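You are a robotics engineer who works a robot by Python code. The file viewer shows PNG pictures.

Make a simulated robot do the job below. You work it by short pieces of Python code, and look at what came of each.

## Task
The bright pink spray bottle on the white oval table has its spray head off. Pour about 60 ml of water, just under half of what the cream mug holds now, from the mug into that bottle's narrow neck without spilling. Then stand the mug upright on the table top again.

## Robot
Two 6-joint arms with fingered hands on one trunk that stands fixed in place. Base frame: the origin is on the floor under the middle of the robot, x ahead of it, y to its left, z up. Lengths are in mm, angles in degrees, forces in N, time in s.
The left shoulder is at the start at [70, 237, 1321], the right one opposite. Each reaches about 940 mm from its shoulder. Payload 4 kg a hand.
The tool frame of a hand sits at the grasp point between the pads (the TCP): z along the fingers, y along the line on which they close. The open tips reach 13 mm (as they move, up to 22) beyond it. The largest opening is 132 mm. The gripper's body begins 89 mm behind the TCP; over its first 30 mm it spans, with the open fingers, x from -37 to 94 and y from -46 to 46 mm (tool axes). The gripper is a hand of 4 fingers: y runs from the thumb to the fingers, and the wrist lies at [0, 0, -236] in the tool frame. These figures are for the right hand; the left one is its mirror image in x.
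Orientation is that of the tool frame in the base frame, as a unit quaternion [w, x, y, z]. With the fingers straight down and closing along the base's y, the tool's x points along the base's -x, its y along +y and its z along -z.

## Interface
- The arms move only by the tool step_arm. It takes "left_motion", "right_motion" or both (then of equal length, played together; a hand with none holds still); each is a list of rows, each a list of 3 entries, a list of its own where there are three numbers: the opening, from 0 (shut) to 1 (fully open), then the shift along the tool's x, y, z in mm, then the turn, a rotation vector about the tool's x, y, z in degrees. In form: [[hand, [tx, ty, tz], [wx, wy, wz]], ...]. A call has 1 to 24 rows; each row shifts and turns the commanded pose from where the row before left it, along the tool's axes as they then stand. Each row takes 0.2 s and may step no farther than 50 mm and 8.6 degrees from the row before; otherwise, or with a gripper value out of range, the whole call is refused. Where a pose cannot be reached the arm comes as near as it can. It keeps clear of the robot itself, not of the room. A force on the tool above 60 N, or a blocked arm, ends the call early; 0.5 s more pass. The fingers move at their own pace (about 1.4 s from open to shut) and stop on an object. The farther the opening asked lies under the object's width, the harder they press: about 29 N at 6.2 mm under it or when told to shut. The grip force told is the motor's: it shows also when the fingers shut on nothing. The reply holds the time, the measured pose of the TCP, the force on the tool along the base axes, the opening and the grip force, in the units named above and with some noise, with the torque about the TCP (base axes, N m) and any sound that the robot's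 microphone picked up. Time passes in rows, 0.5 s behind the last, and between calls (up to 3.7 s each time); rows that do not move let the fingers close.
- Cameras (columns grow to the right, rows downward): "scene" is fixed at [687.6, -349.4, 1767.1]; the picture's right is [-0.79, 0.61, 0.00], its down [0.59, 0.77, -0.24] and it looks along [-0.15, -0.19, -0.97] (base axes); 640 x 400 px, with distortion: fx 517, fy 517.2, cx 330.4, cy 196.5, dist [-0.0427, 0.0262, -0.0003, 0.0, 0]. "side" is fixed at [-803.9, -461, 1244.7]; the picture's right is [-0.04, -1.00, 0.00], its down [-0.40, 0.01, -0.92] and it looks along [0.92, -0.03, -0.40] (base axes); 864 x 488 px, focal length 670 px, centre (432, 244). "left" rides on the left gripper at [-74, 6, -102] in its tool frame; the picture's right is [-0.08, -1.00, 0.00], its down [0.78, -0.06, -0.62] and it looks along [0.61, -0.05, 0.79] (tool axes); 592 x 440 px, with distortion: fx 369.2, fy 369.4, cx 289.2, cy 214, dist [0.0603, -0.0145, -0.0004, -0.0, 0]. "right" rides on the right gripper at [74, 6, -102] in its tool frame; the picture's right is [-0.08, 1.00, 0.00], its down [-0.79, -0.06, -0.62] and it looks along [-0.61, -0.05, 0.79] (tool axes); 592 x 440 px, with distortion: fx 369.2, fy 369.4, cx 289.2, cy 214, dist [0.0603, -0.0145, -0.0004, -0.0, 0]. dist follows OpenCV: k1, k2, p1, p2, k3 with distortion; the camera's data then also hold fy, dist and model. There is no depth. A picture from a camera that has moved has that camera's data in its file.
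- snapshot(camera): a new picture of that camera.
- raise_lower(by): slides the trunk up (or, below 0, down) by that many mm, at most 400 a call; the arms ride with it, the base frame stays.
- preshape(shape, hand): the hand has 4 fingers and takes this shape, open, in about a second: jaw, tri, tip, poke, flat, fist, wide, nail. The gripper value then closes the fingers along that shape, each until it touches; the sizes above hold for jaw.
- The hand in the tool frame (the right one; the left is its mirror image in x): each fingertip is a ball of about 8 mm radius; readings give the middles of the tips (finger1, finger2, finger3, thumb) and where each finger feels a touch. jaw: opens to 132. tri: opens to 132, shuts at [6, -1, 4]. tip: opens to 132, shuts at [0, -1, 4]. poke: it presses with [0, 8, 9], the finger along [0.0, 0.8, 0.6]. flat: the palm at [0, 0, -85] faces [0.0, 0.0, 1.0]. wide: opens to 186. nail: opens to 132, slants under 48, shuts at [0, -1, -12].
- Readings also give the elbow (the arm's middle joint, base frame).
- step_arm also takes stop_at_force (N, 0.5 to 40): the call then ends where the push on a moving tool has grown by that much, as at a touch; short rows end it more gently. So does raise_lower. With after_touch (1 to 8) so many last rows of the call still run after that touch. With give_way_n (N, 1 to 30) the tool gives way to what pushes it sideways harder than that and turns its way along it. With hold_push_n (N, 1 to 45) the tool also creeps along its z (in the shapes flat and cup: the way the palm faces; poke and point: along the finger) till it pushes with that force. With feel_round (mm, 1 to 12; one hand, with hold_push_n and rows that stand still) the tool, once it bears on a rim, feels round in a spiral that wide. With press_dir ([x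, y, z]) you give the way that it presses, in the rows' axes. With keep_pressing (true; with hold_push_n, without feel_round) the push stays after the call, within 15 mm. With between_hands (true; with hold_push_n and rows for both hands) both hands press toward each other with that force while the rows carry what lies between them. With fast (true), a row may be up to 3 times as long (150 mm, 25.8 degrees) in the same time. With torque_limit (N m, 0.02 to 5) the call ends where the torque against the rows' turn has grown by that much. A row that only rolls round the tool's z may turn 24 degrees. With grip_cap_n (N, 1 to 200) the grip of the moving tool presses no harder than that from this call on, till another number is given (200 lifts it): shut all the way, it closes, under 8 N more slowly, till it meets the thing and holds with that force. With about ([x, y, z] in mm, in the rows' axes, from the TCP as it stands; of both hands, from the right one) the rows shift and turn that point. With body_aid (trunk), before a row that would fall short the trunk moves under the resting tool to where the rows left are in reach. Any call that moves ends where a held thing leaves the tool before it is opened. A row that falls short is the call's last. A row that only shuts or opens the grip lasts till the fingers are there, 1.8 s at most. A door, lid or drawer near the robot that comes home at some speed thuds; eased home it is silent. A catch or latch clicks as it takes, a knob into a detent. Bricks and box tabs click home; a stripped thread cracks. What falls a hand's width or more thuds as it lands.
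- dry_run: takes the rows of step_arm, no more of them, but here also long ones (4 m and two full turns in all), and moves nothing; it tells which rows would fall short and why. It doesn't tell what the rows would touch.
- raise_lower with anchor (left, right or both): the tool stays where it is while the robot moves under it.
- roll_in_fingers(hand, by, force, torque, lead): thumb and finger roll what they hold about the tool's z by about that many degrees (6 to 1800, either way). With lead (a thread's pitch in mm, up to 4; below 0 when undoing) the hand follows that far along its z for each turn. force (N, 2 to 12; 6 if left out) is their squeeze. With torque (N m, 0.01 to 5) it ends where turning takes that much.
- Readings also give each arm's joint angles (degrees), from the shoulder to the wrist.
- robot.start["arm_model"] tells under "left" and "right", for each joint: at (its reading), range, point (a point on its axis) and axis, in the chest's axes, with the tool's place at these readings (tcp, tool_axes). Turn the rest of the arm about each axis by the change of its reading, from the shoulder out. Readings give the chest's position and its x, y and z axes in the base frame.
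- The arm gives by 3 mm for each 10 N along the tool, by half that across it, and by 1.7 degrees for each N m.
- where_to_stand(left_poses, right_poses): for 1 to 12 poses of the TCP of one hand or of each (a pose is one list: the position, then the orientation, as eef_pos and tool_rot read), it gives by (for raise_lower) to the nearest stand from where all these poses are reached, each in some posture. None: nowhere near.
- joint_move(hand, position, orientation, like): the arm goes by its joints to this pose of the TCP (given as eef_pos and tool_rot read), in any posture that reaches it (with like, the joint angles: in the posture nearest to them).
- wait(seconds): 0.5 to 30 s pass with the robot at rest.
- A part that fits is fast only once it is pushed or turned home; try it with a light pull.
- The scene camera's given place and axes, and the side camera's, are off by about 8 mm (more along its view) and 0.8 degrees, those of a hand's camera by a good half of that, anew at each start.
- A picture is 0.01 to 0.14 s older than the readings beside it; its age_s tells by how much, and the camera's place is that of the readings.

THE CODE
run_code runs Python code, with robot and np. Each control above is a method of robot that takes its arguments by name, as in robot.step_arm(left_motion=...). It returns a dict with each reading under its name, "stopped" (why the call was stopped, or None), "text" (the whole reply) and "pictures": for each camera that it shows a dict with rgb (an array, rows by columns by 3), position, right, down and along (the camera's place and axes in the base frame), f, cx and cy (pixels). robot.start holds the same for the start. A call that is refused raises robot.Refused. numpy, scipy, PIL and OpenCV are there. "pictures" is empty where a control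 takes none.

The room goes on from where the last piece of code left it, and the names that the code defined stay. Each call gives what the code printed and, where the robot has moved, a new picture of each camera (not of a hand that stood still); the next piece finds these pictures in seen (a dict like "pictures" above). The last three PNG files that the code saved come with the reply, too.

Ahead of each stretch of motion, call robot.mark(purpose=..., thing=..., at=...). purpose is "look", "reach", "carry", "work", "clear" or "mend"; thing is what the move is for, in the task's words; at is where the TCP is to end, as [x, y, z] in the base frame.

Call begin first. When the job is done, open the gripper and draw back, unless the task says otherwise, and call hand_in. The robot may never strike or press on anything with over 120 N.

Request:
begin()

```text
The code runs in /workdir/runs/start0.
t: 0.0
left_eef_pos: [579.4, 236.6, 843.6]
left_tool_rot: [0.0, 0.0, 1.0, 0.0]
left_wrist_force: [-1.1, 0.0, -0.5]
left_ft_torque: [0.01, 0.01, 0.03]
left_gripper_width: 131.9
left_grip_force: 0.1
left_shape: jaw
left_fingertips: [[-23.1, 73.9, 4.4], [0.2, 73.9, 5.3], [23.3, 72.9, 5.0], [0.1, -76.1, 4.7]]
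left_joint angles: [23.9, 0.0, 0.0, 83.7, 0.0, -107.6, 90.0]
left_elbow: [246.7, 234.3, 1009.1]
right_eef_pos: [336.3, -487.6, 844.6]
right_tool_rot: [0.0, 0.0, 1.0, 0.0]
right_wrist_force: [-0.7, 0.0, 0.2]
right_ft_torque: [0.01, -0.02, 0.0]
right_gripper_width: 131.8
right_grip_force: 0.0
right_shape: jaw
right_fingertips: [[22.6, 74.8, 5.3], [0.6, 74.1, 4.7], [-23.2, 73.9, 5.3], [-0.1, -75.0, 3.8]]
right_joint angles: [-38.4, 84.8, 0.0, 113.2, -111.7, 57.2, 117.9]
right_elbow: [75.1, -592.0, 1276.0]
trunk travel left (down, up): [-804.0, 136.0]
chest position: [0.4, 0.3, 1321.5]
chest axes: [[1.0, 0.0002, -0.0003], [-0.0002, 1.0, 0.0001], [0.0003, -0.0001, 1.0]]
at 0 s; pictures: scene, right, left, side
```

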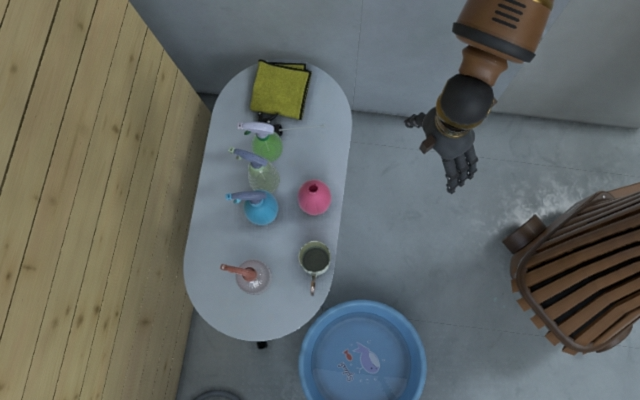

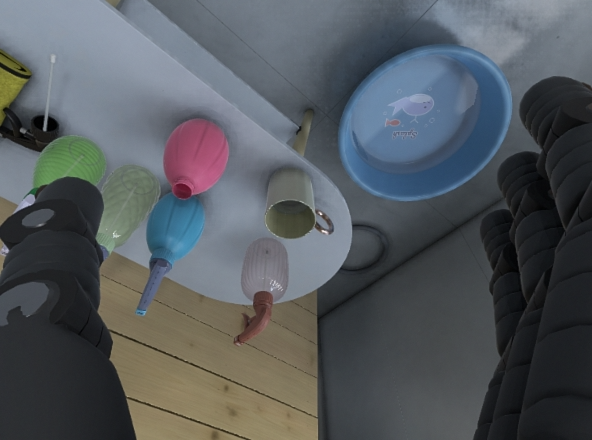

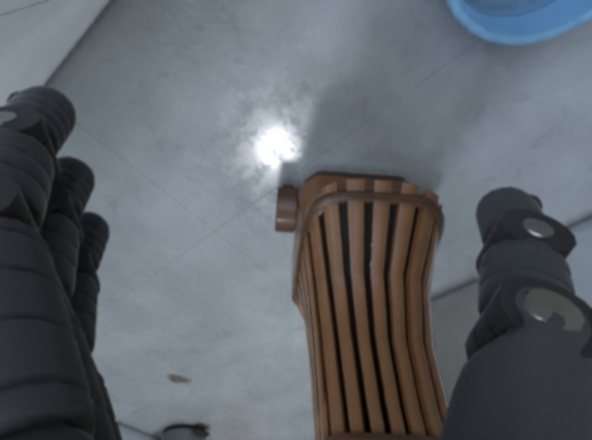

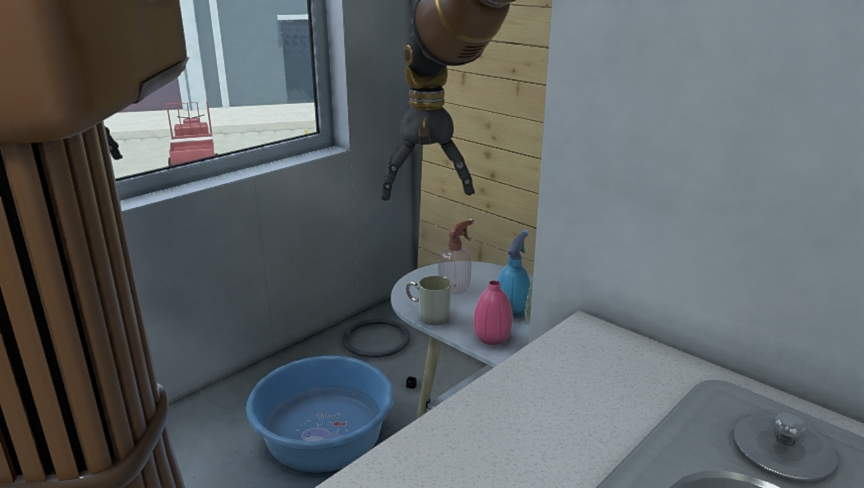

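```python
import numpy as np, cv2
from PIL import Image
S=robot.start
print(S.keys())
for k,v in S['pictures'].items():
    print(k,{a:(b if a!='rgb' else b.shape) for a,b in v.items()})
print(S['arm_model'])
def crop(img,box,s,name):
    x0,y0,x1,y1=box
    im=Image.fromarray(np.asarray(img,dtype=np.uint8)[y0:y1,x0:x1]).resize(((x1-x0)*s,(y1-y0)*s),Image.BICUBIC)
    im.save(name)
P=S['pictures']
crop(P['scene']['rgb'],(200,130,380,330),5,'a.png')
crop(P['side']['rgb'],(380,210,560,380),6,'b.png')
crop(P['right']['rgb'],(130,100,370,320),5,'c.png')
```

```text
dict_keys(['stopped', 'text', 't', 'left_eef_pos', 'left_tool_rot', 'left_wrist_force', 'left_ft_torque', 'left_gripper_width', 'left_grip_force', 'left_shape', 'left_fingertips', 'left_joint angles', 'left_elbow', 'right_eef_pos', 'right_tool_rot', 'right_wrist_force', 'right_ft_torque', 'right_gripper_width', 'right_grip_force', 'right_shape', 'right_fingertips', 'right_joint angles', 'right_elbow', 'trunk travel left (down, up)', 'chest position', 'chest axes', 'pictures', 'arm_model'])
scene {'position': array([ 687.6, -349.4, 1767.1]), 'right': array([-0.7905,  0.6124,  0.    ]), 'down': array([ 0.5945,  0.7675, -0.2399]), 'along': array([-0.1469, -0.1896, -0.9708]), 'f': 517.0, 'cx': 330.4, 'cy': 196.5, 'fy': 517.2, 'dist': array([-0.0427,  0.0262, -0.0003,  0.    ,  0.    ]), 'model': 'radial', 'age_s': 0.053, 'rgb': (400, 640, 3)}
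right {'position': array([ 263.1, -481.7,  944.9]), 'right': array([7.73e-02, 9.97e-01, 2.00e-04]), 'down': array([ 0.7853, -0.061 ,  0.6162]), 'along': array([ 0.6144, -0.0474, -0.7876]), 'f': 369.2, 'cx': 289.2, 'cy': 214.0, 'fy': 369.4, 'dist': array([ 0.0603, -0.0145, -0.0004, -0.    ,  0.    ]), 'model': 'radial', 'age_s': 0.057, 'rgb': (440, 592, 3)}
left {'position': array([652.1, 242.1, 944. ]), 'right': array([ 7.550e-02, -9.972e-01,  3.000e-04]), 'down': array([-0.7857, -0.0592,  0.6158]), 'along': array([-0.614 , -0.0467, -0.7879]), 'f': 369.2, 'cx': 289.2, 'cy': 214.0, 'fy': 369.4, 'dist': array([ 0.0603, -0.0145, -0.0004, -0.    ,  0.    ]), 'model': 'radial', 'age_s': 0.055, 'rgb': (440, 592, 3)}
side {'position': array([-803.9, -461. , 1244.7]), 'right': array([-0.0358, -0.9994,  0.    ]), 'down': array([-0.4019,  0.0144, -0.9156]), 'along': array([ 0.915 , -0.0328, -0.4022]), 'f': 670.4, 'cx': 432.0, 'cy': 244.0, 'age_s': 0.042, 'rgb': (488, 864, 3)}
{'left': {'at': [23.88, 0.0, 0.0, 83.73, 0.0, -107.62, 90.0], 'range': [[-66.0, 170.0], [-23.0, 147.0], [0.0, 0.0], [2.0, 144.0], [-164.0, 164.0], [-115.0, 115.0], [-172.0, 172.0]], 'point': [[69.6, 163.9, 0.3], [69.6, 236.8, 0.3], [113.2, 236.8, -98.0], [243.4, 236.8, -314.7], [357.1, 236.8, -311.4], [578.5, 236.8, -241.1], [578.5, 236.8, -296.1]], 'axis': [[0.0, -1.0, 0.0001], [0.9142, 0.0, 0.4052], [0.0, 0.0, 0.0], [0.0, -1.0, 0.0], [-0.953, 0.0, -0.3029], [0.0, -1.0, 0.0], [-0.0003, 0.0, 1.0]], 'slides': [False, False, False, False, False, False, False], 'tcp': [578.5, 236.8, -477.4], 'tool_axes': [[-1.0, 0.0, -0.0003], [0.0, 1.0, 0.0], [0.0003, 0.0, -1.0]]}, 'right': {'at': [-38.35, 84.77, 0.0, 113.25, -111.69, 57.19, 117.87], 'range': [[-66.0, 170.0], [-23.0, 147.0], [0.0, 0.0], [2.0, 144.0], [-164.0, 164.0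], [-115.0, 115.0], [-172.0, 172.0]], 'point': [[69.6, -163.7, 0.3], [69.6, -236.6, 0.3], [63.6, -343.7, -7.4], [73.9, -593.5, -44.7], [163.2, -579.2, -113.6], [335.8, -487.9, -239.5], [335.8, -487.9, -294.5]], 'axis': [[0.0, -1.0, 0.0001], [-0.7844, 0.0, 0.6203], [0.0, 0.0, 0.0], [0.6177, -0.0911, 0.7811], [0.743, 0.393, -0.5418], [-0.4677, 0.8839, -0.0002], [0.0002, -0.0001, -1.0]], 'slides': [False, False, False, False, False, False, False], 'tcp': [335.8, -487.9, -475.8], 'tool_axes': [[-1.0, -0.0003, -0.0002], [-0.0003, 1.0, -0.0001], [0.0002, -0.0001, -1.0]]}}
at 0 s; pictures: a.png, b.png, c.png
```

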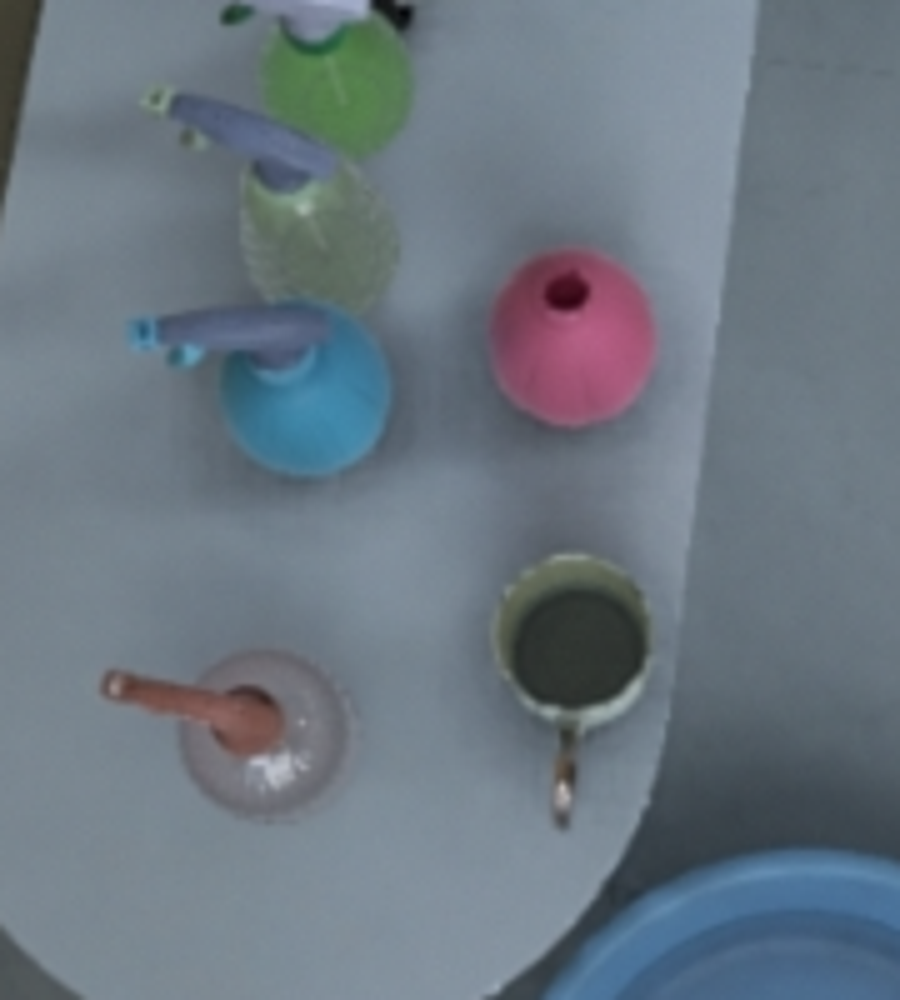

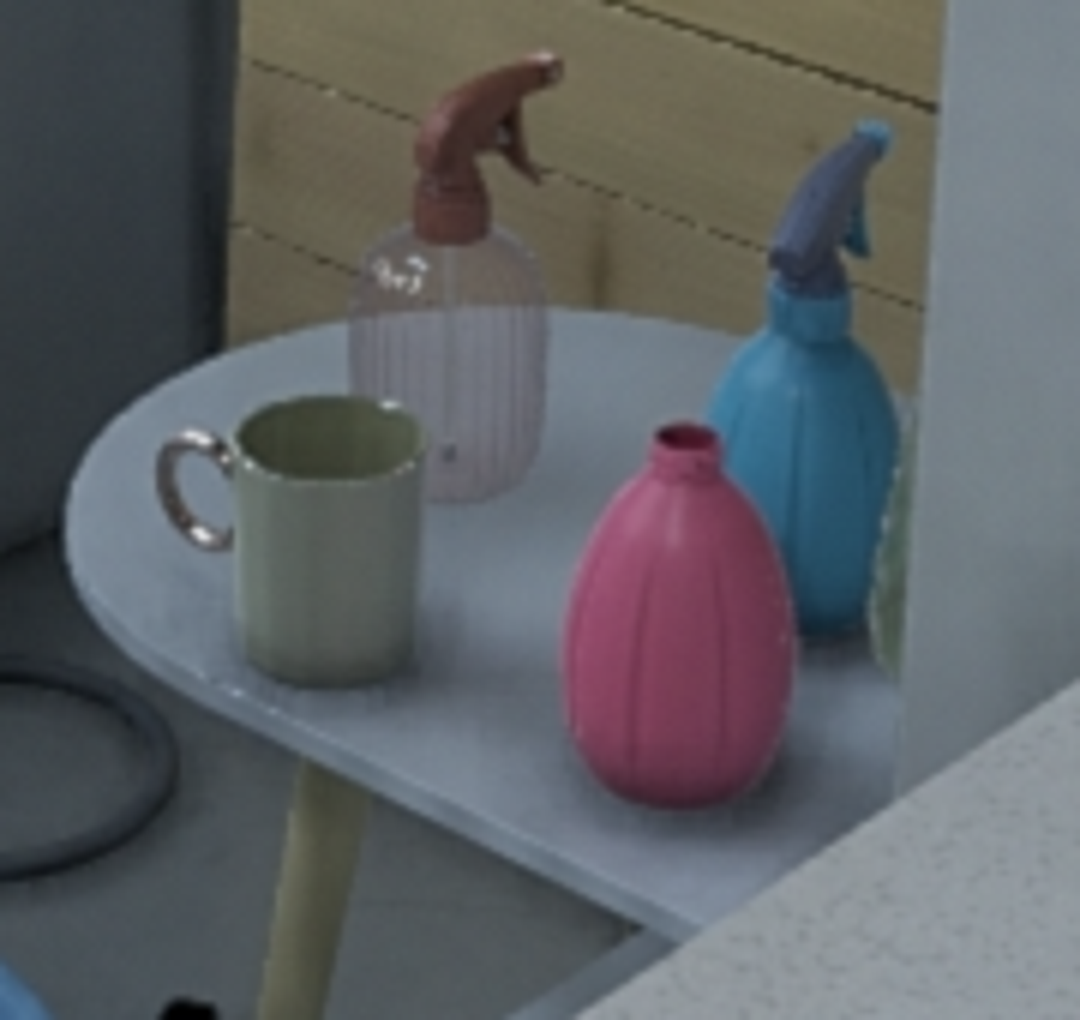

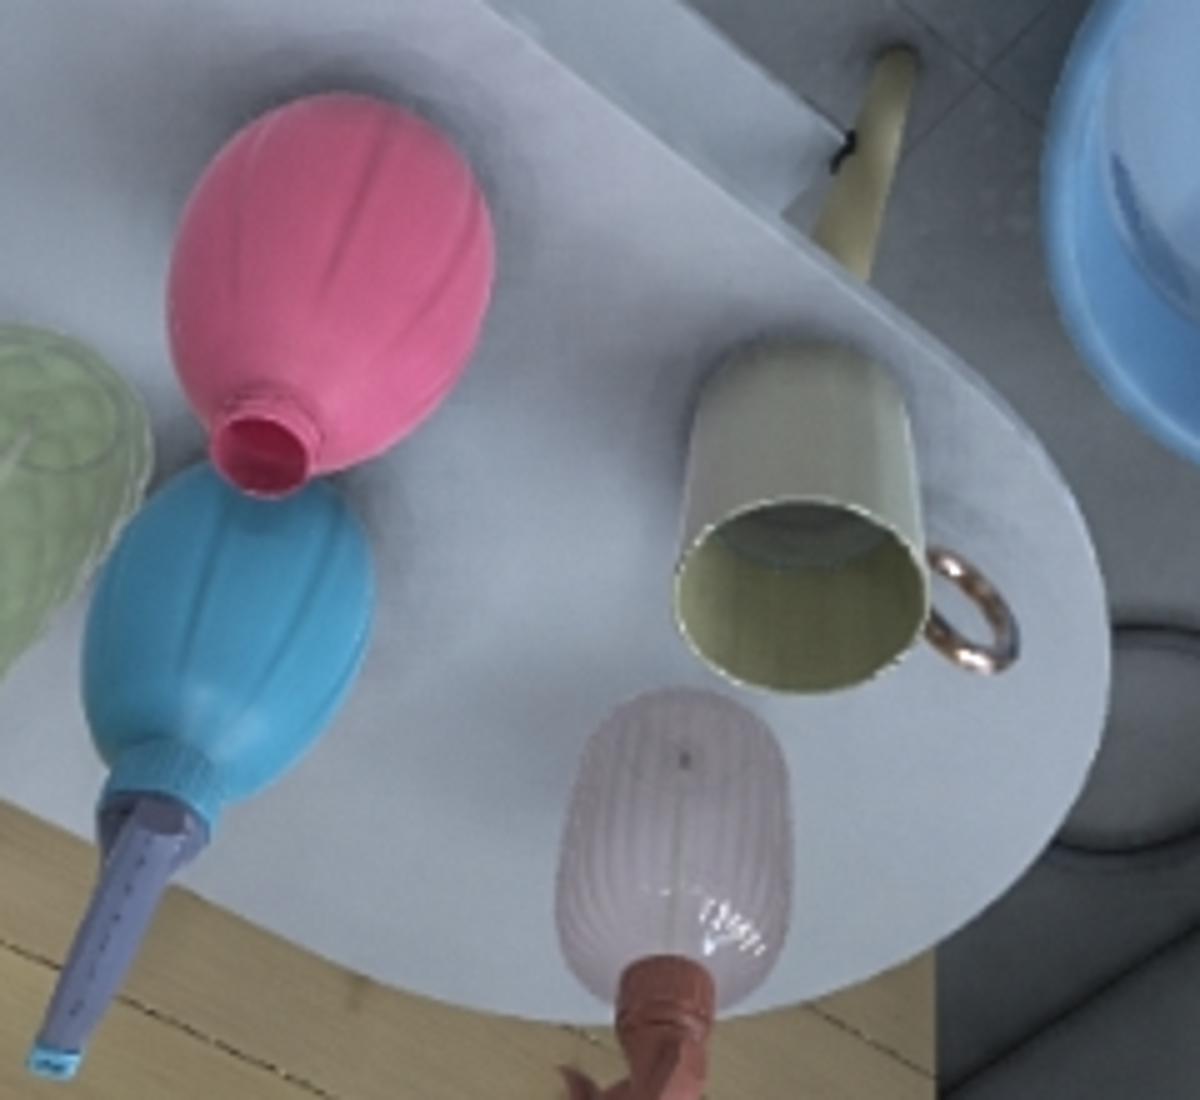

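```python
from scipy.spatial.transform import Rotation as Rot
from scipy.optimize import least_squares
def K(c): return np.array([[c['f'],0,c['cx']],[0,c.get('fy',c['f']),c['cy']],[0,0,1.]])
def D(c): return np.array(c.get('dist',np.zeros(5)),float)
def RC(c):
    M=np.array([c['right'],c['down'],c['along']],float)
    u,s,vt=np.linalg.svd(M); return u@vt
def ray(c,uv):
    p=cv2.undistortPoints(np.array(uv,float).reshape(-1,1,2),K(c),D(c)).reshape(-1,2)
    d=np.c_[p,np.ones(len(p))]@RC(c)
    d/=np.linalg.norm(d,axis=1)[:,None]
    return d
def proj(c,X):
    X=np.array(X,float).reshape(-1,3)
    Y=(X-np.array(c['position']))@RC(c).T
    uv,_=cv2.projectPoints(Y,np.zeros(3),np.zeros(3),K(c),D(c))
    return uv.reshape(-1,2)
def tri(obs):
    A=np.zeros((3,3));b=np.zeros(3)
    for c,uv in obs:
        d=ray(c,uv)[0];M=np.eye(3)-np.outer(d,d);A+=M;b+=M@c['position']
    X=np.linalg.solve(A,b)
    return X,[np.round(proj(c,X)[0]-uv,1) for c,uv in obs]
def onz(c,uv,z):
    d=ray(c,uv);p=np.array(c['position']);return p+d*((z-p[2])/d[:,2])[:,None]
def cp(x0,y0,s,u,v): return (x0+(u+.5)/s-.5,y0+(v+.5)/s-.5)
sc,sd,rc=P['scene'],P['side'],P['right']
neck=[(sc,cp(200,130,5,567,290)),(sd,cp(380,210,6,687,436)),(rc,cp(130,100,5,262,456))]
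mug=[(sc,cp(200,130,5,573,640)),(sd,cp(380,210,6,330,437)),(rc,cp(130,100,5,803,594))]
for n,o in (('neck',neck),('mug',mug)):
    print(n,tri(o))
    for i,j in ((0,1),(0,2),(1,2)): print('  ',i,j,tri([o[i],o[j]]))
r=robot.snapshot(camera='right'); print(r.keys(), r['text'])
def avg(cam,n=8):
    ims=[];c=None
    for i in range(n):
        c=robot.snapshot(camera=cam)['pictures'][cam]; ims.append(np.asarray(c['rgb'],float))
    c=dict(c);c['rgb']=np.mean(ims,0);return c
```

```text
neck (array([ 521.64959063, -637.57755212,  560.85283614]), [array([-1.3, -3.7]), array([-4.2,  2.5]), array([-0.1,  4.1])])
   0 1 (array([ 524.56146527, -637.62278938,  563.3475544 ]), [array([-2.3, -3.3]), array([-4.3,  0.9])])
   0 2 (array([ 522.28817837, -635.105162  ,  550.85160395]), [array([-0.8, -1.7]), array([ 3.7, -0.1])])
   1 2 (array([ 512.91263926, -639.74073112,  568.41225   ]), [array([-2.6,  1.3]), array([-5.1,  1.9])])
mug (array([ 619.17905763, -507.79962154,  511.76256743]), [array([-1.4, -4.1]), array([-4.3,  2.9]), array([-0.1,  5. ])])
   0 1 (array([ 622.83878458, -507.85650578,  516.03971659]), [array([-2.7, -3.4]), array([-4.4,  0.6])])
   0 2 (array([ 621.88751558, -503.81217384,  495.38880273]), [array([-1.1, -1.3]), array([ 2.6, -0.5])])
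   1 2 (array([ 593.10875879, -511.42529624,  532.32467221]), [array([-2.4,  0.1]), array([-4. ,  0.3])])
dict_keys(['stopped', 'text', 'taken', 'pictures']) taken
at 0 s; pictures: none, as the robot has not moved
```

```python
A0={k:avg(k,12) for k in ('scene','side','right')}
for k in A0: print(k,A0[k]['position'],A0[k]['along'],np.abs(A0[k]['rgb']-P[k]['rgb']).mean())
def crop(img,box,s,name,gain=1.0,pts=None,curves=None):
    x0,y0,x1,y1=box
    a=np.clip(np.asarray(img,float)[y0:y1,x0:x1]*gain,0,255).astype(np.float32)
    b=np.clip(cv2.resize(a,None,fx=s,fy=s,interpolation=cv2.INTER_CUBIC),0,255).astype(np.uint8)
    b=np.ascontiguousarray(b)
    T=lambda p:((np.asarray(p)-[x0,y0]+.5)*s-.5)
    if pts is not None:
        for p in T(pts): cv2.circle(b,(int(round(p[0])),int(round(p[1]))),2,(255,255,0),-1)
    if curves is not None:
        for c in curves: cv2.polylines(b,[np.round(T(c)*16).astype(np.int32)],False,(0,255,255),1,cv2.LINE_AA,4)
    if name: Image.fromarray(b).save(name)
    return b
crop(A0['scene']['rgb'],(280,170,350,300),9,'a.png',1.5)
crop(A0['side']['rgb'],(400,265,520,355),10,'b.png',1.5)
crop(A0['right']['rgb'],(255,160,345,250),12,'c.png',1.4)
```

```text
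scene [ 687.6 -349.4 1767.1] [-0.1469 -0.1896 -0.9708] 0.646892361111111
side [-803.9 -461.  1244.7] [ 0.915  -0.0328 -0.4022] 2.015783379292316
right [ 263.1 -481.7  944.9] [ 0.6144 -0.0474 -0.7876] 9.344021187380562
at 0 s; pictures: a.png, b.png, c.png
```

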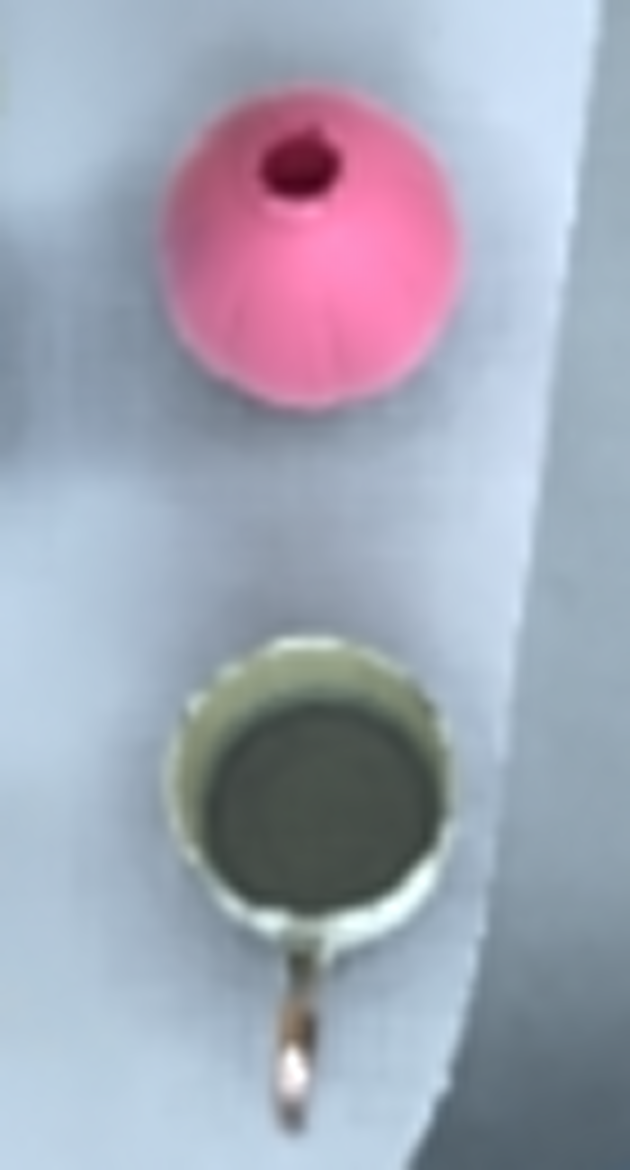

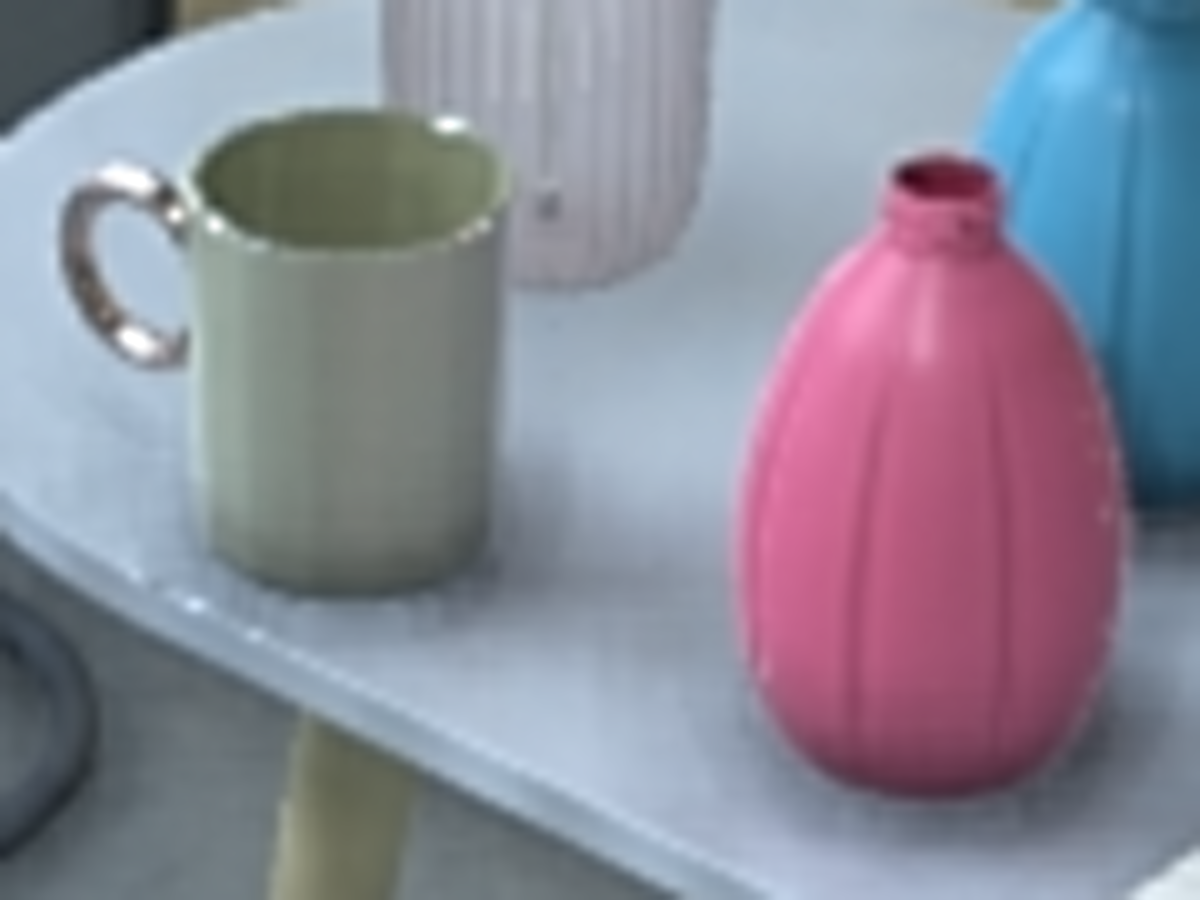

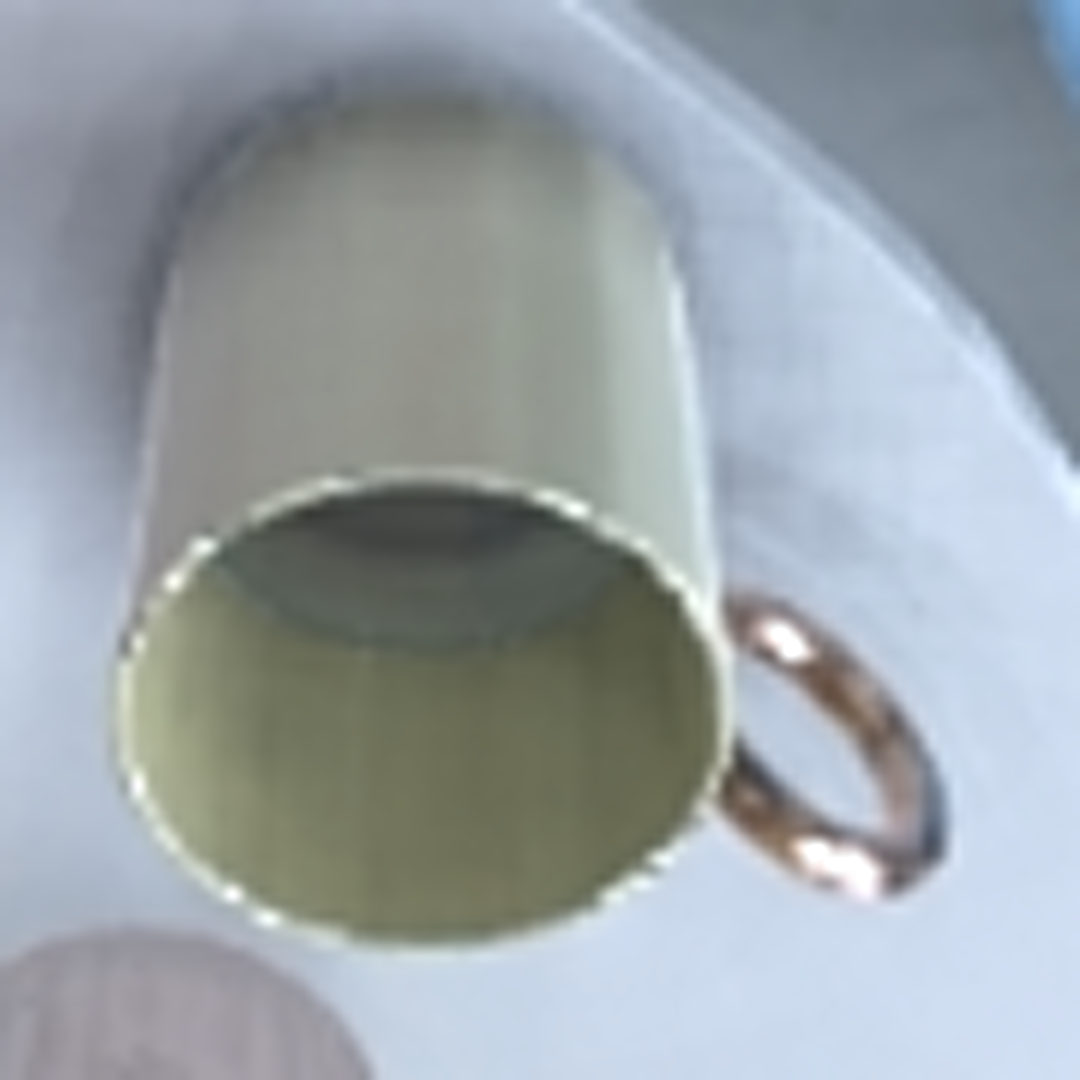

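```python
def Rq(q): return Rot.from_quat([q[1],q[2],q[3],q[0]]).as_matrix()
def qR(R):
    q=Rot.from_matrix(R).as_quat(); return [float(q[3]),float(q[0]),float(q[1]),float(q[2])]
def pose(r,h='right'): return np.array(r[h+'_eef_pos'],float),Rq(r[h+'_tool_rot'])
p0,R0=pose(S)
tips=np.array([[23,74,5],[0,74,5],[-23,74,5],[0,-76,4.]])@R0.T+p0
crop(A0['scene']['rgb'],(395,60,505,200),8,'a.png',1.6,pts=proj(A0['scene'],tips))
crop(A0['side']['rgb'],(365,80,495,215),8,'b.png',1.6,pts=proj(A0['side'],tips))
crop(A0['right']['rgb'],(0,0,592,440),2,'c.png',1.6,pts=proj(A0['right'],tips))
for k in A0: print(k,proj(A0[k],tips))
```

```text
scene [[467.08881599 170.20514916]
 [457.8981841  177.42012617]
 [448.63115717 184.69196026]
 [406.65623122 117.87873114]]
side [[382.50772207 200.13979824]
 [382.91397506 195.76158226]
 [383.30627745 191.53371287]
 [466.21059407 194.23662837]]
right [[535.16929831 112.33322493]
 [511.23563357 179.02223005]
 [492.82101376 231.54365971]
 [ 70.94587155 208.79905461]]
at 0 s; pictures: a.png, b.png, c.png
```

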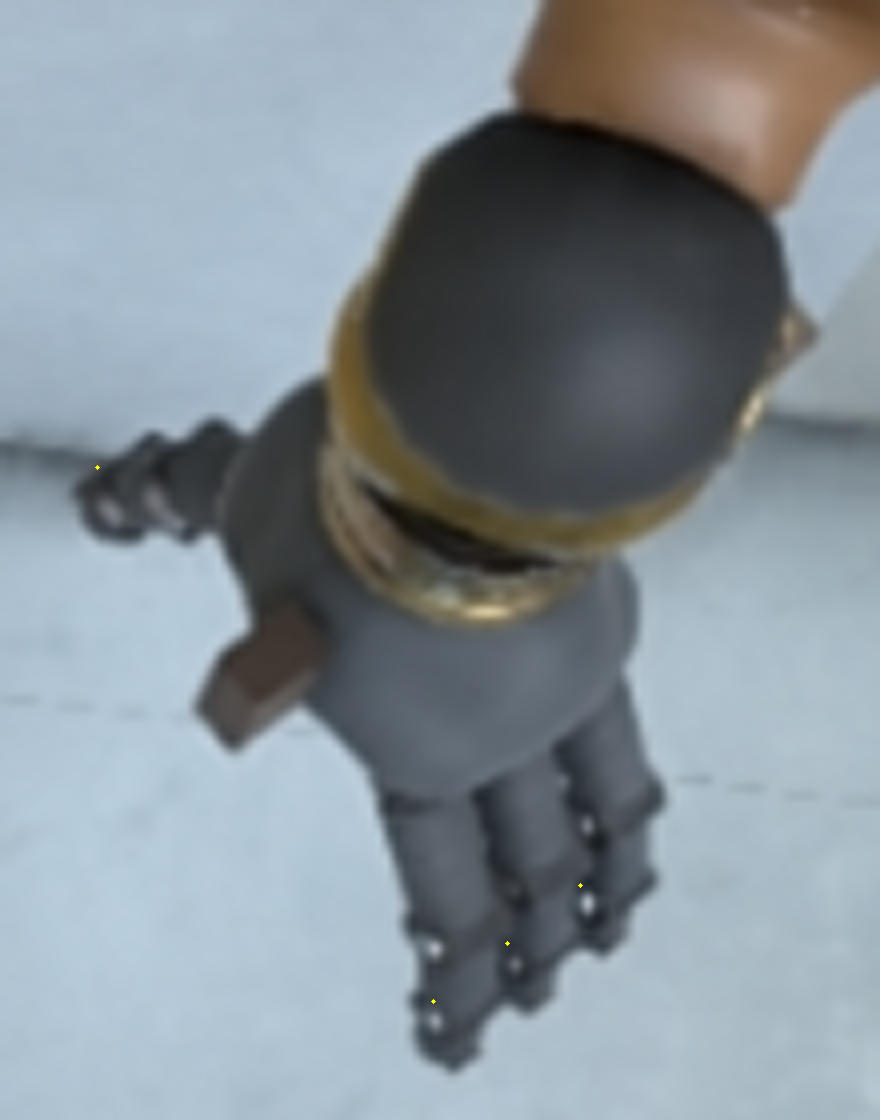

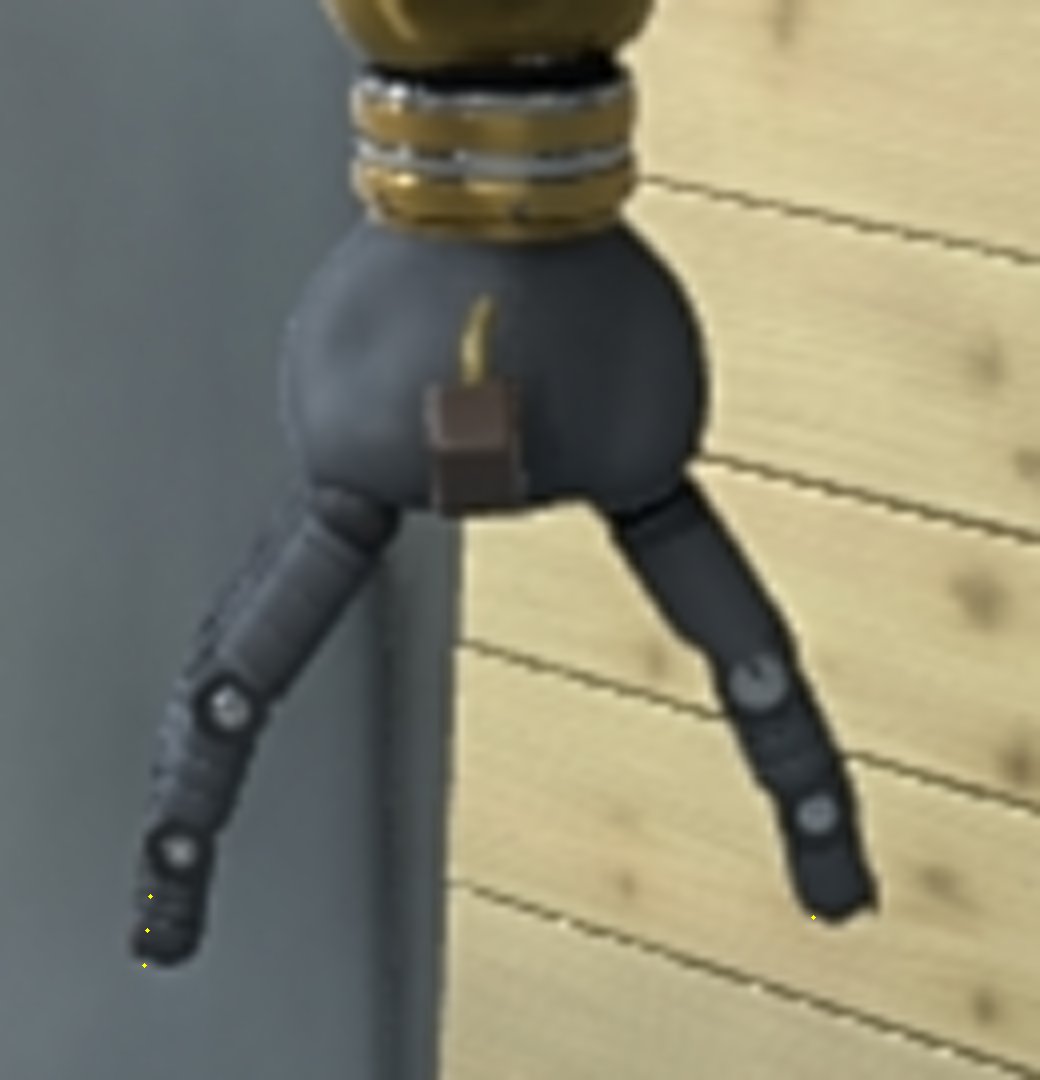

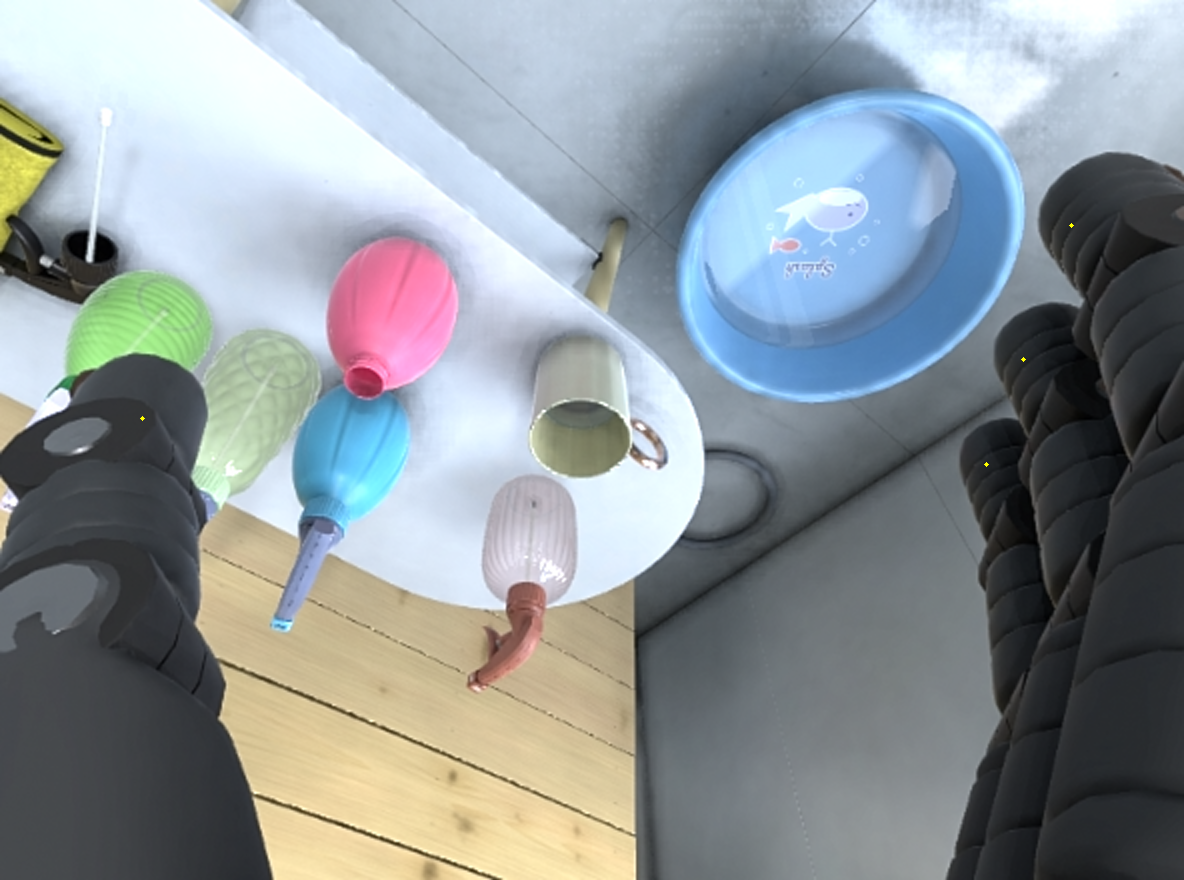

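```python
crop(A0['right']['rgb'],(160,110,240,210),11,'a.png',1.2)
crop(A0['side']['rgb'],(240,200,560,480),4,'b.png',1.5)
crop(A0['scene']['rgb'],(180,50,440,400),4,'c.png',1.4)
```

```text
at 0 s; pictures: a.png, b.png, c.png
```

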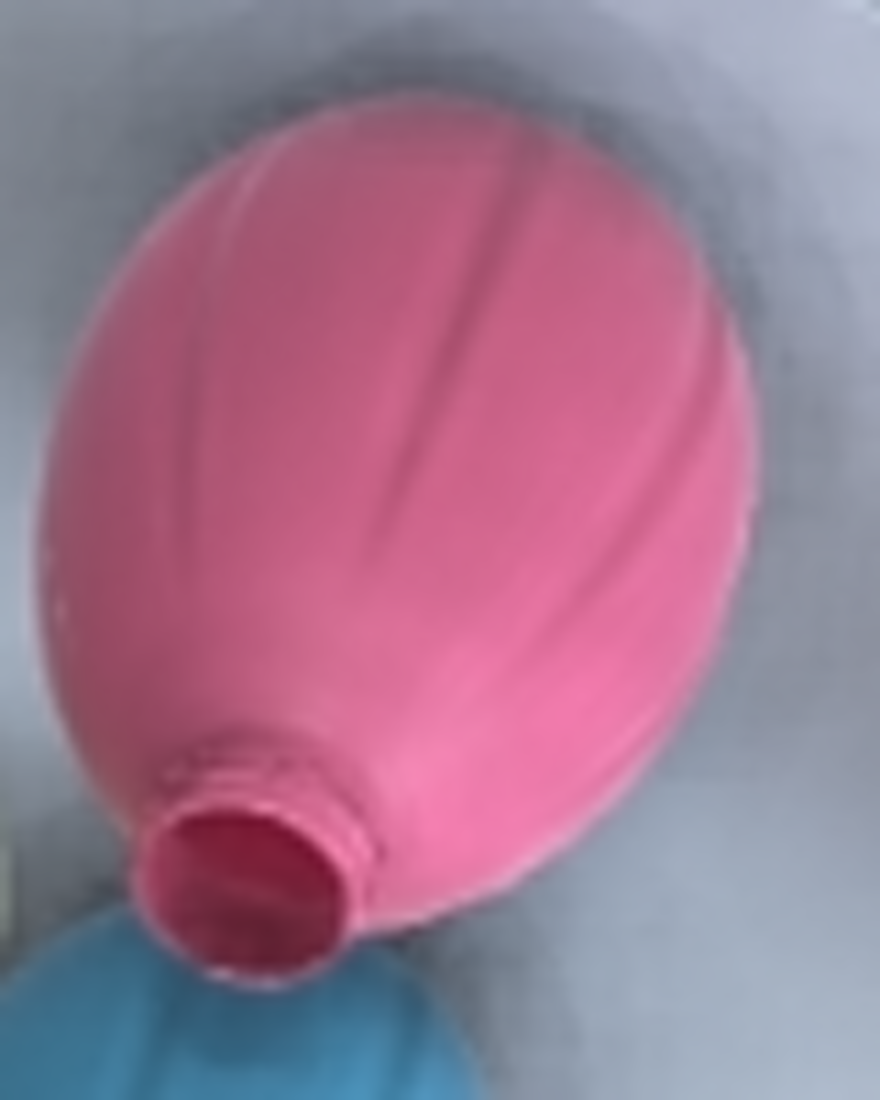

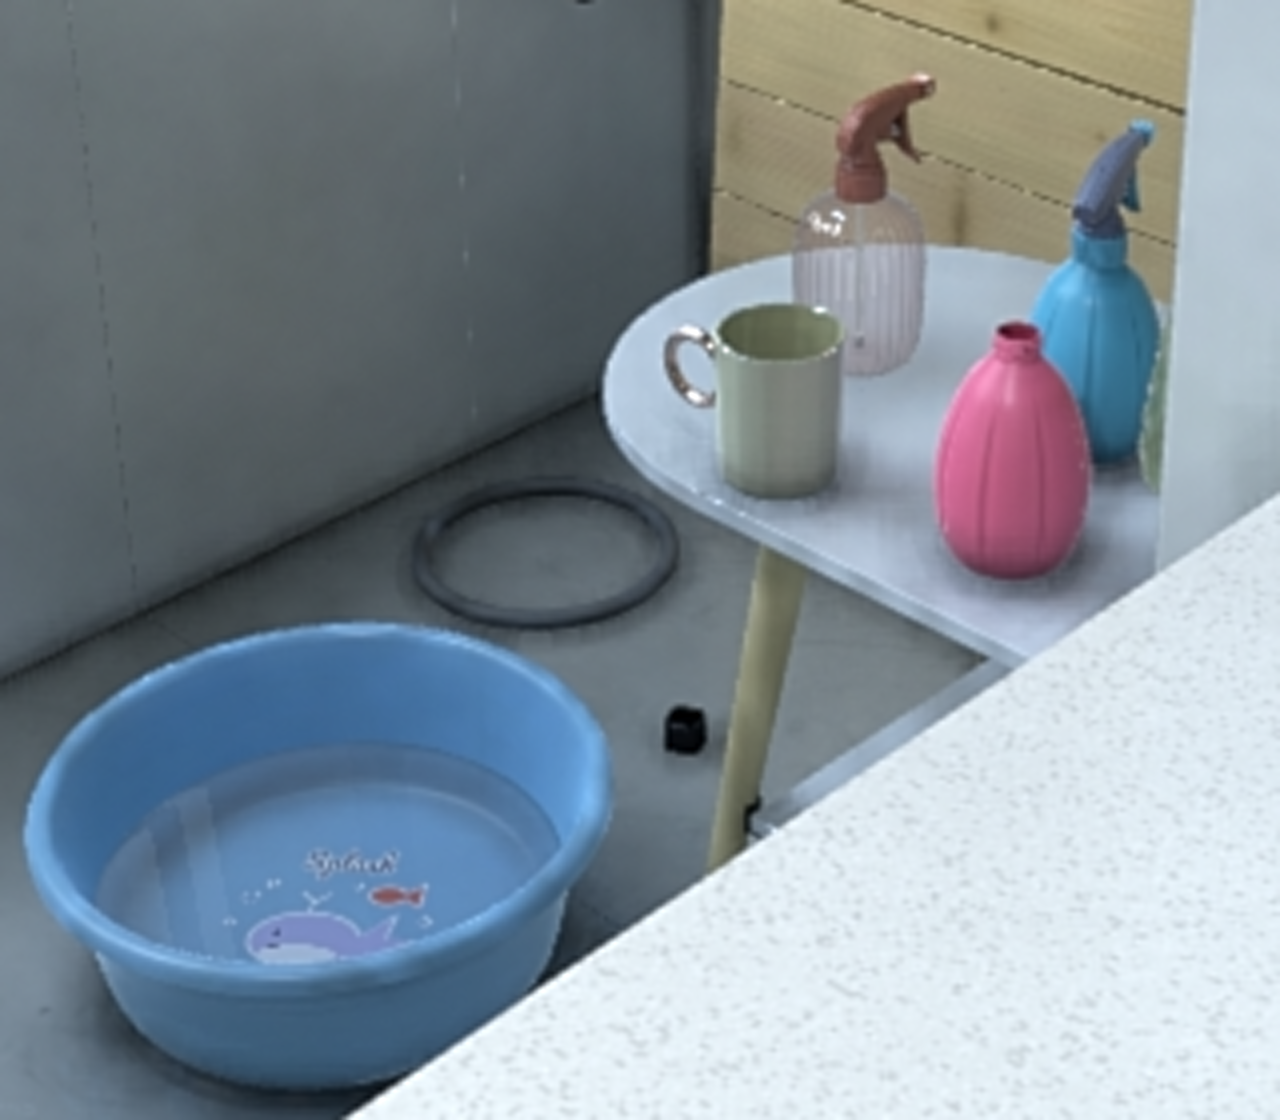

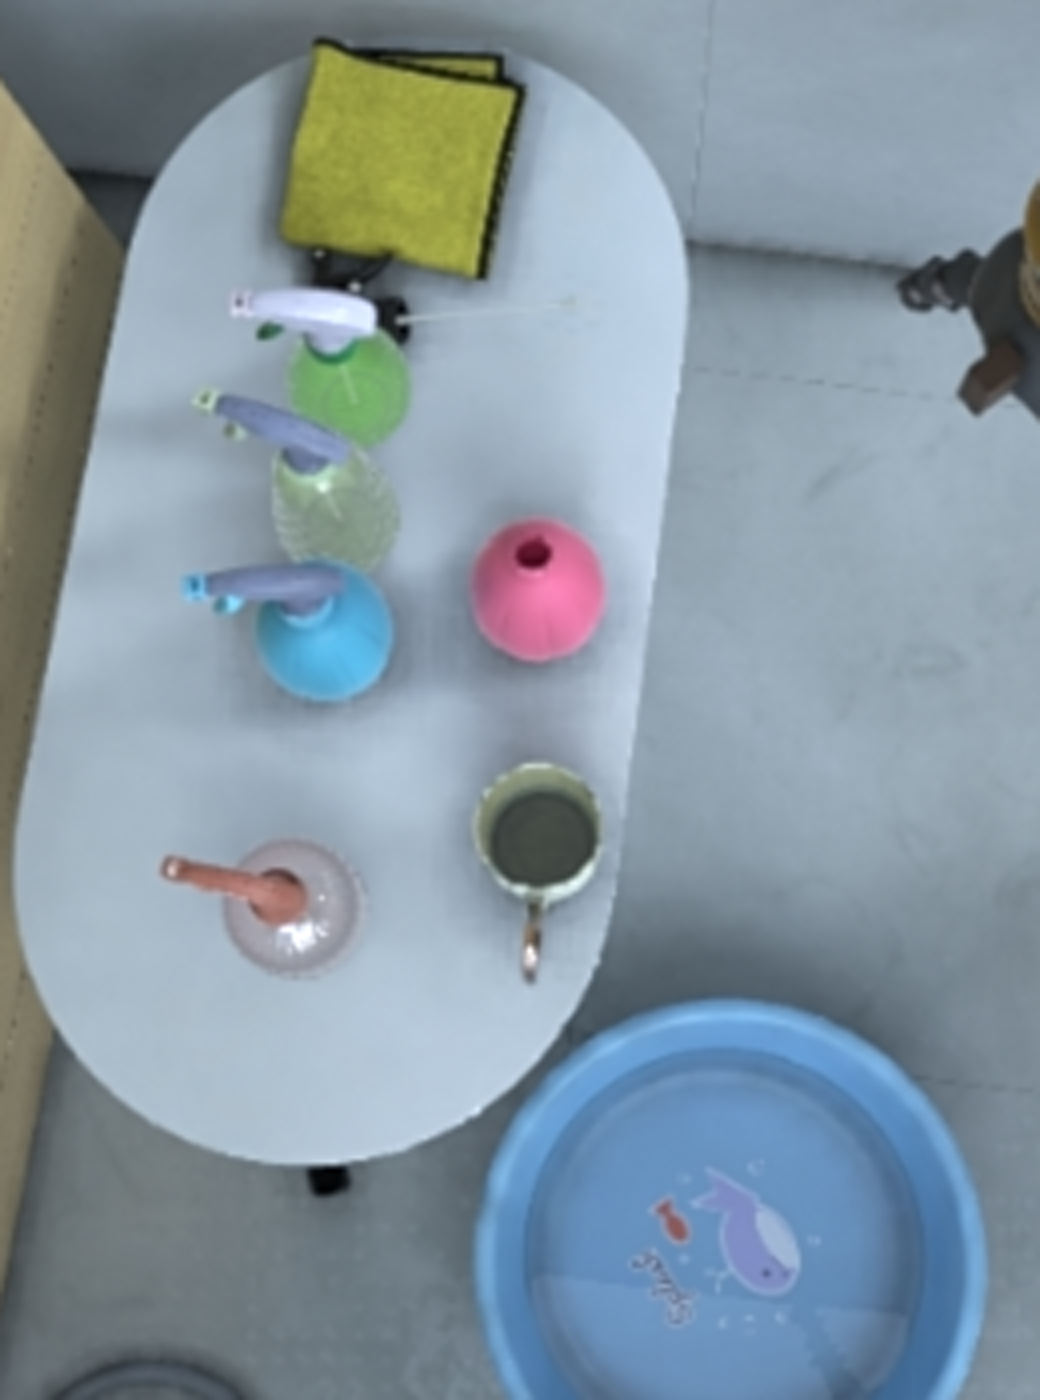

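```python
def corr(c,e):
    # e: 3 shift (camera axes, mm), 3 rot (camera axes, deg)
    R=RC(c); d=dict(c)
    d['position']=np.array(c['position'])+R.T@e[:3]
    R2=Rot.from_rotvec(np.radians(e[3:])).as_matrix().T@R
    d['right'],d['down'],d['along']=R2
    return d
views={'scene':('scene',A0['scene']),'side':('side',A0['side']),'r0':('right',A0['right'])}
pobs=[]  # (name, view, uv, sigma)
def addp(n,v,uv,s=0.5): pobs.append((n,v,np.array(uv,float),s))
for n,a,b,c in [('bn',(172,868),(925,84),(475,683)),('bl',(195,586),(1142,130),(282,625)),('fish',(675,1225),(392,896),(789,246)),('eye',(766,1273),(276,932),(853,204))]:
    addp(n,'scene',cp(180,50,4,*a));addp(n,'side',cp(240,200,4,*b));addp(n,'r0',cp(0,0,2,*c),0.8)
addp('tube','scene',cp(180,50,4,572,302),0.8);addp('tube','r0',cp(0,0,2,106,116),1.0)
kobs=[(tips[0],'side',(385.4,195.8),0.8),(tips[3],'side',(468.9,190.2),1.0),(tips[2],'scene',(450.8,189.3),0.8),(tips[1],'scene',(460.2,182.1),0.8),(tips[0],'scene',(469.2,174.8),0.8),(tips[3],'scene',(408.3,123.3),1.0)]
cobs=[] # circle, view, pts, sigma
def addc(n,v,box,pts,s=0.4): cobs.append((n,v,np.array([cp(*box,*p) for p in pts]),s))
addc('mug','r0',(255,160,12),[(116,700),(734,715),(425,466),(425,955),(200,538),(650,550),(228,900),(640,886)])
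addc('mug','side',(400,265,10),[(185,182),(513,182),(350,104),(350,259)])
addc('mug','scene',(280,170,9),[(165,778),(456,778),(310,635),(310,924)])
addc('neck','r0',(160,110,11),[(134,875),(357,910),(232,799),(262,990)])
addc('neck','side',(400,265,10),[(886,177),(1003,177),(945,150),(945,205)])
addp('neckc','scene',cp(280,170,9,300,166),0.4)
def cres(c,C,r,pts):
    th=np.linspace(0,2*np.pi,73)
    X=C+r*np.c_[np.cos(th),np.sin(th),0*th]
    u=proj(c,X); a=u[:-1];b=u[1:];out=[]
    d=b-a;L=np.linalg.norm(d,axis=1)
    for p in pts:
        t=np.clip(((p-a)*d).sum(1)/L**2,0,1);q=a+d*t[:,None];dd=np.linalg.norm(q-p,axis=1);i=dd.argmin()
        out.append((d[i,0]*(p-a[i])[1]-d[i,1]*(p-a[i])[0])/L[i])
    return np.array(out)
init={'mug':[620,-507,510,36],'neck':[522,-637,557,13]}
def BA(verbose=True):
    names=sorted({o[0] for o in pobs if o[0]!='neckc'})
    X0={n:tri([(views[v][1],uv) for m,v,uv,s in pobs if m==n])[0] for n in names}
    cn=list(init)
    x0=np.r_[np.zeros(18),np.concatenate([init[n] for n in cn]),np.concatenate([X0[n] for n in names])]
    def un(x):
        E={'scene':x[:6],'side':x[6:12],'right':x[12:18]}
        C={n:x[18+4*i:22+4*i] for i,n in enumerate(cn)};o=18+4*len(cn)
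        X={n:x[o+3*i:o+3*i+3] for i,n in enumerate(names)};X['neckc']=C['neck'][:3]
        return E,C,X
    def f(x):
        E,C,X=un(x);V={v:corr(c,E[k]) for v,(k,c) in views.items()}
        r=[E['scene']/[5,5,8,.5,.5,.5],E['side']/[5,5,8,.5,.5,.5],E['right']/[2.7,2.7,4,.3,.3,.3]]
        for n,v,uv,s in pobs: r.append((proj(V[v],X[n])[0]-uv)/s)
        for Xk,v,uv,s in kobs: r.append((proj(V[v],Xk)[0]-uv)/s)
        for n,v,pts,s in cobs: r.append(cres(V[v],C[n][:3],C[n][3],pts)/s)
        return np.concatenate(r)
    so=least_squares(f,x0,x_scale=1.0,diff_step=None)
    E,C,X=un(so.x);cov=np.linalg.inv(so.jac.T@so.jac);sE,sC,sX=un(np.sqrt(np.diag(cov)))
    if verbose:
        print('chi2',2*so.cost,len(so.fun)-len(x0),'max',np.abs(so.fun).max(),np.abs(so.fun).argmax())
        for k in E:print(k,E[k].round(2),sE[k].round(2))
        for k in C:print(k,C[k].round(1),sC[k].round(1))
        for k in X:print(k,X[k].round(1))
    return E,C,X,so
np.set_printoptions(suppress=True,linewidth=160)
E,C,X,so=BA()
```

```text
chi2 40.504758218774235 43 max 3.3316082535993097 41
scene [-6.12 -2.09 -1.73  0.4   0.1  -0.01] [3.84 3.64 5.31 0.21 0.22 0.23]
side [ 0.98 -0.48  0.88 -0.37 -0.29 -0.3 ] [3.84 4.05 6.18 0.19 0.18 0.23]
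right [-0.47 -0.18  4.01 -0.33 -0.31 -0.03] [1.63 1.77 2.1  0.19 0.2  0.21]
mug [ 617.  -511.7  509.6   39.3] [2.3 1.7 2.8 0.3]
neck [ 521.2 -640.3  557.6   12.9] [2.1 1.7 2.6 0.3]
bl [ 695.4 -734.4  604.7]
bn [ 800.8 -611.1  592.3]
eye [ 659.8 -172.4   30.9]
fish [ 698.4 -247.2   31.3]
tube [ 380.7 -785.5  458.2]
neckc [ 521.2 -640.3  557.6]
at 0 s; pictures: none, as the robot has not moved
```

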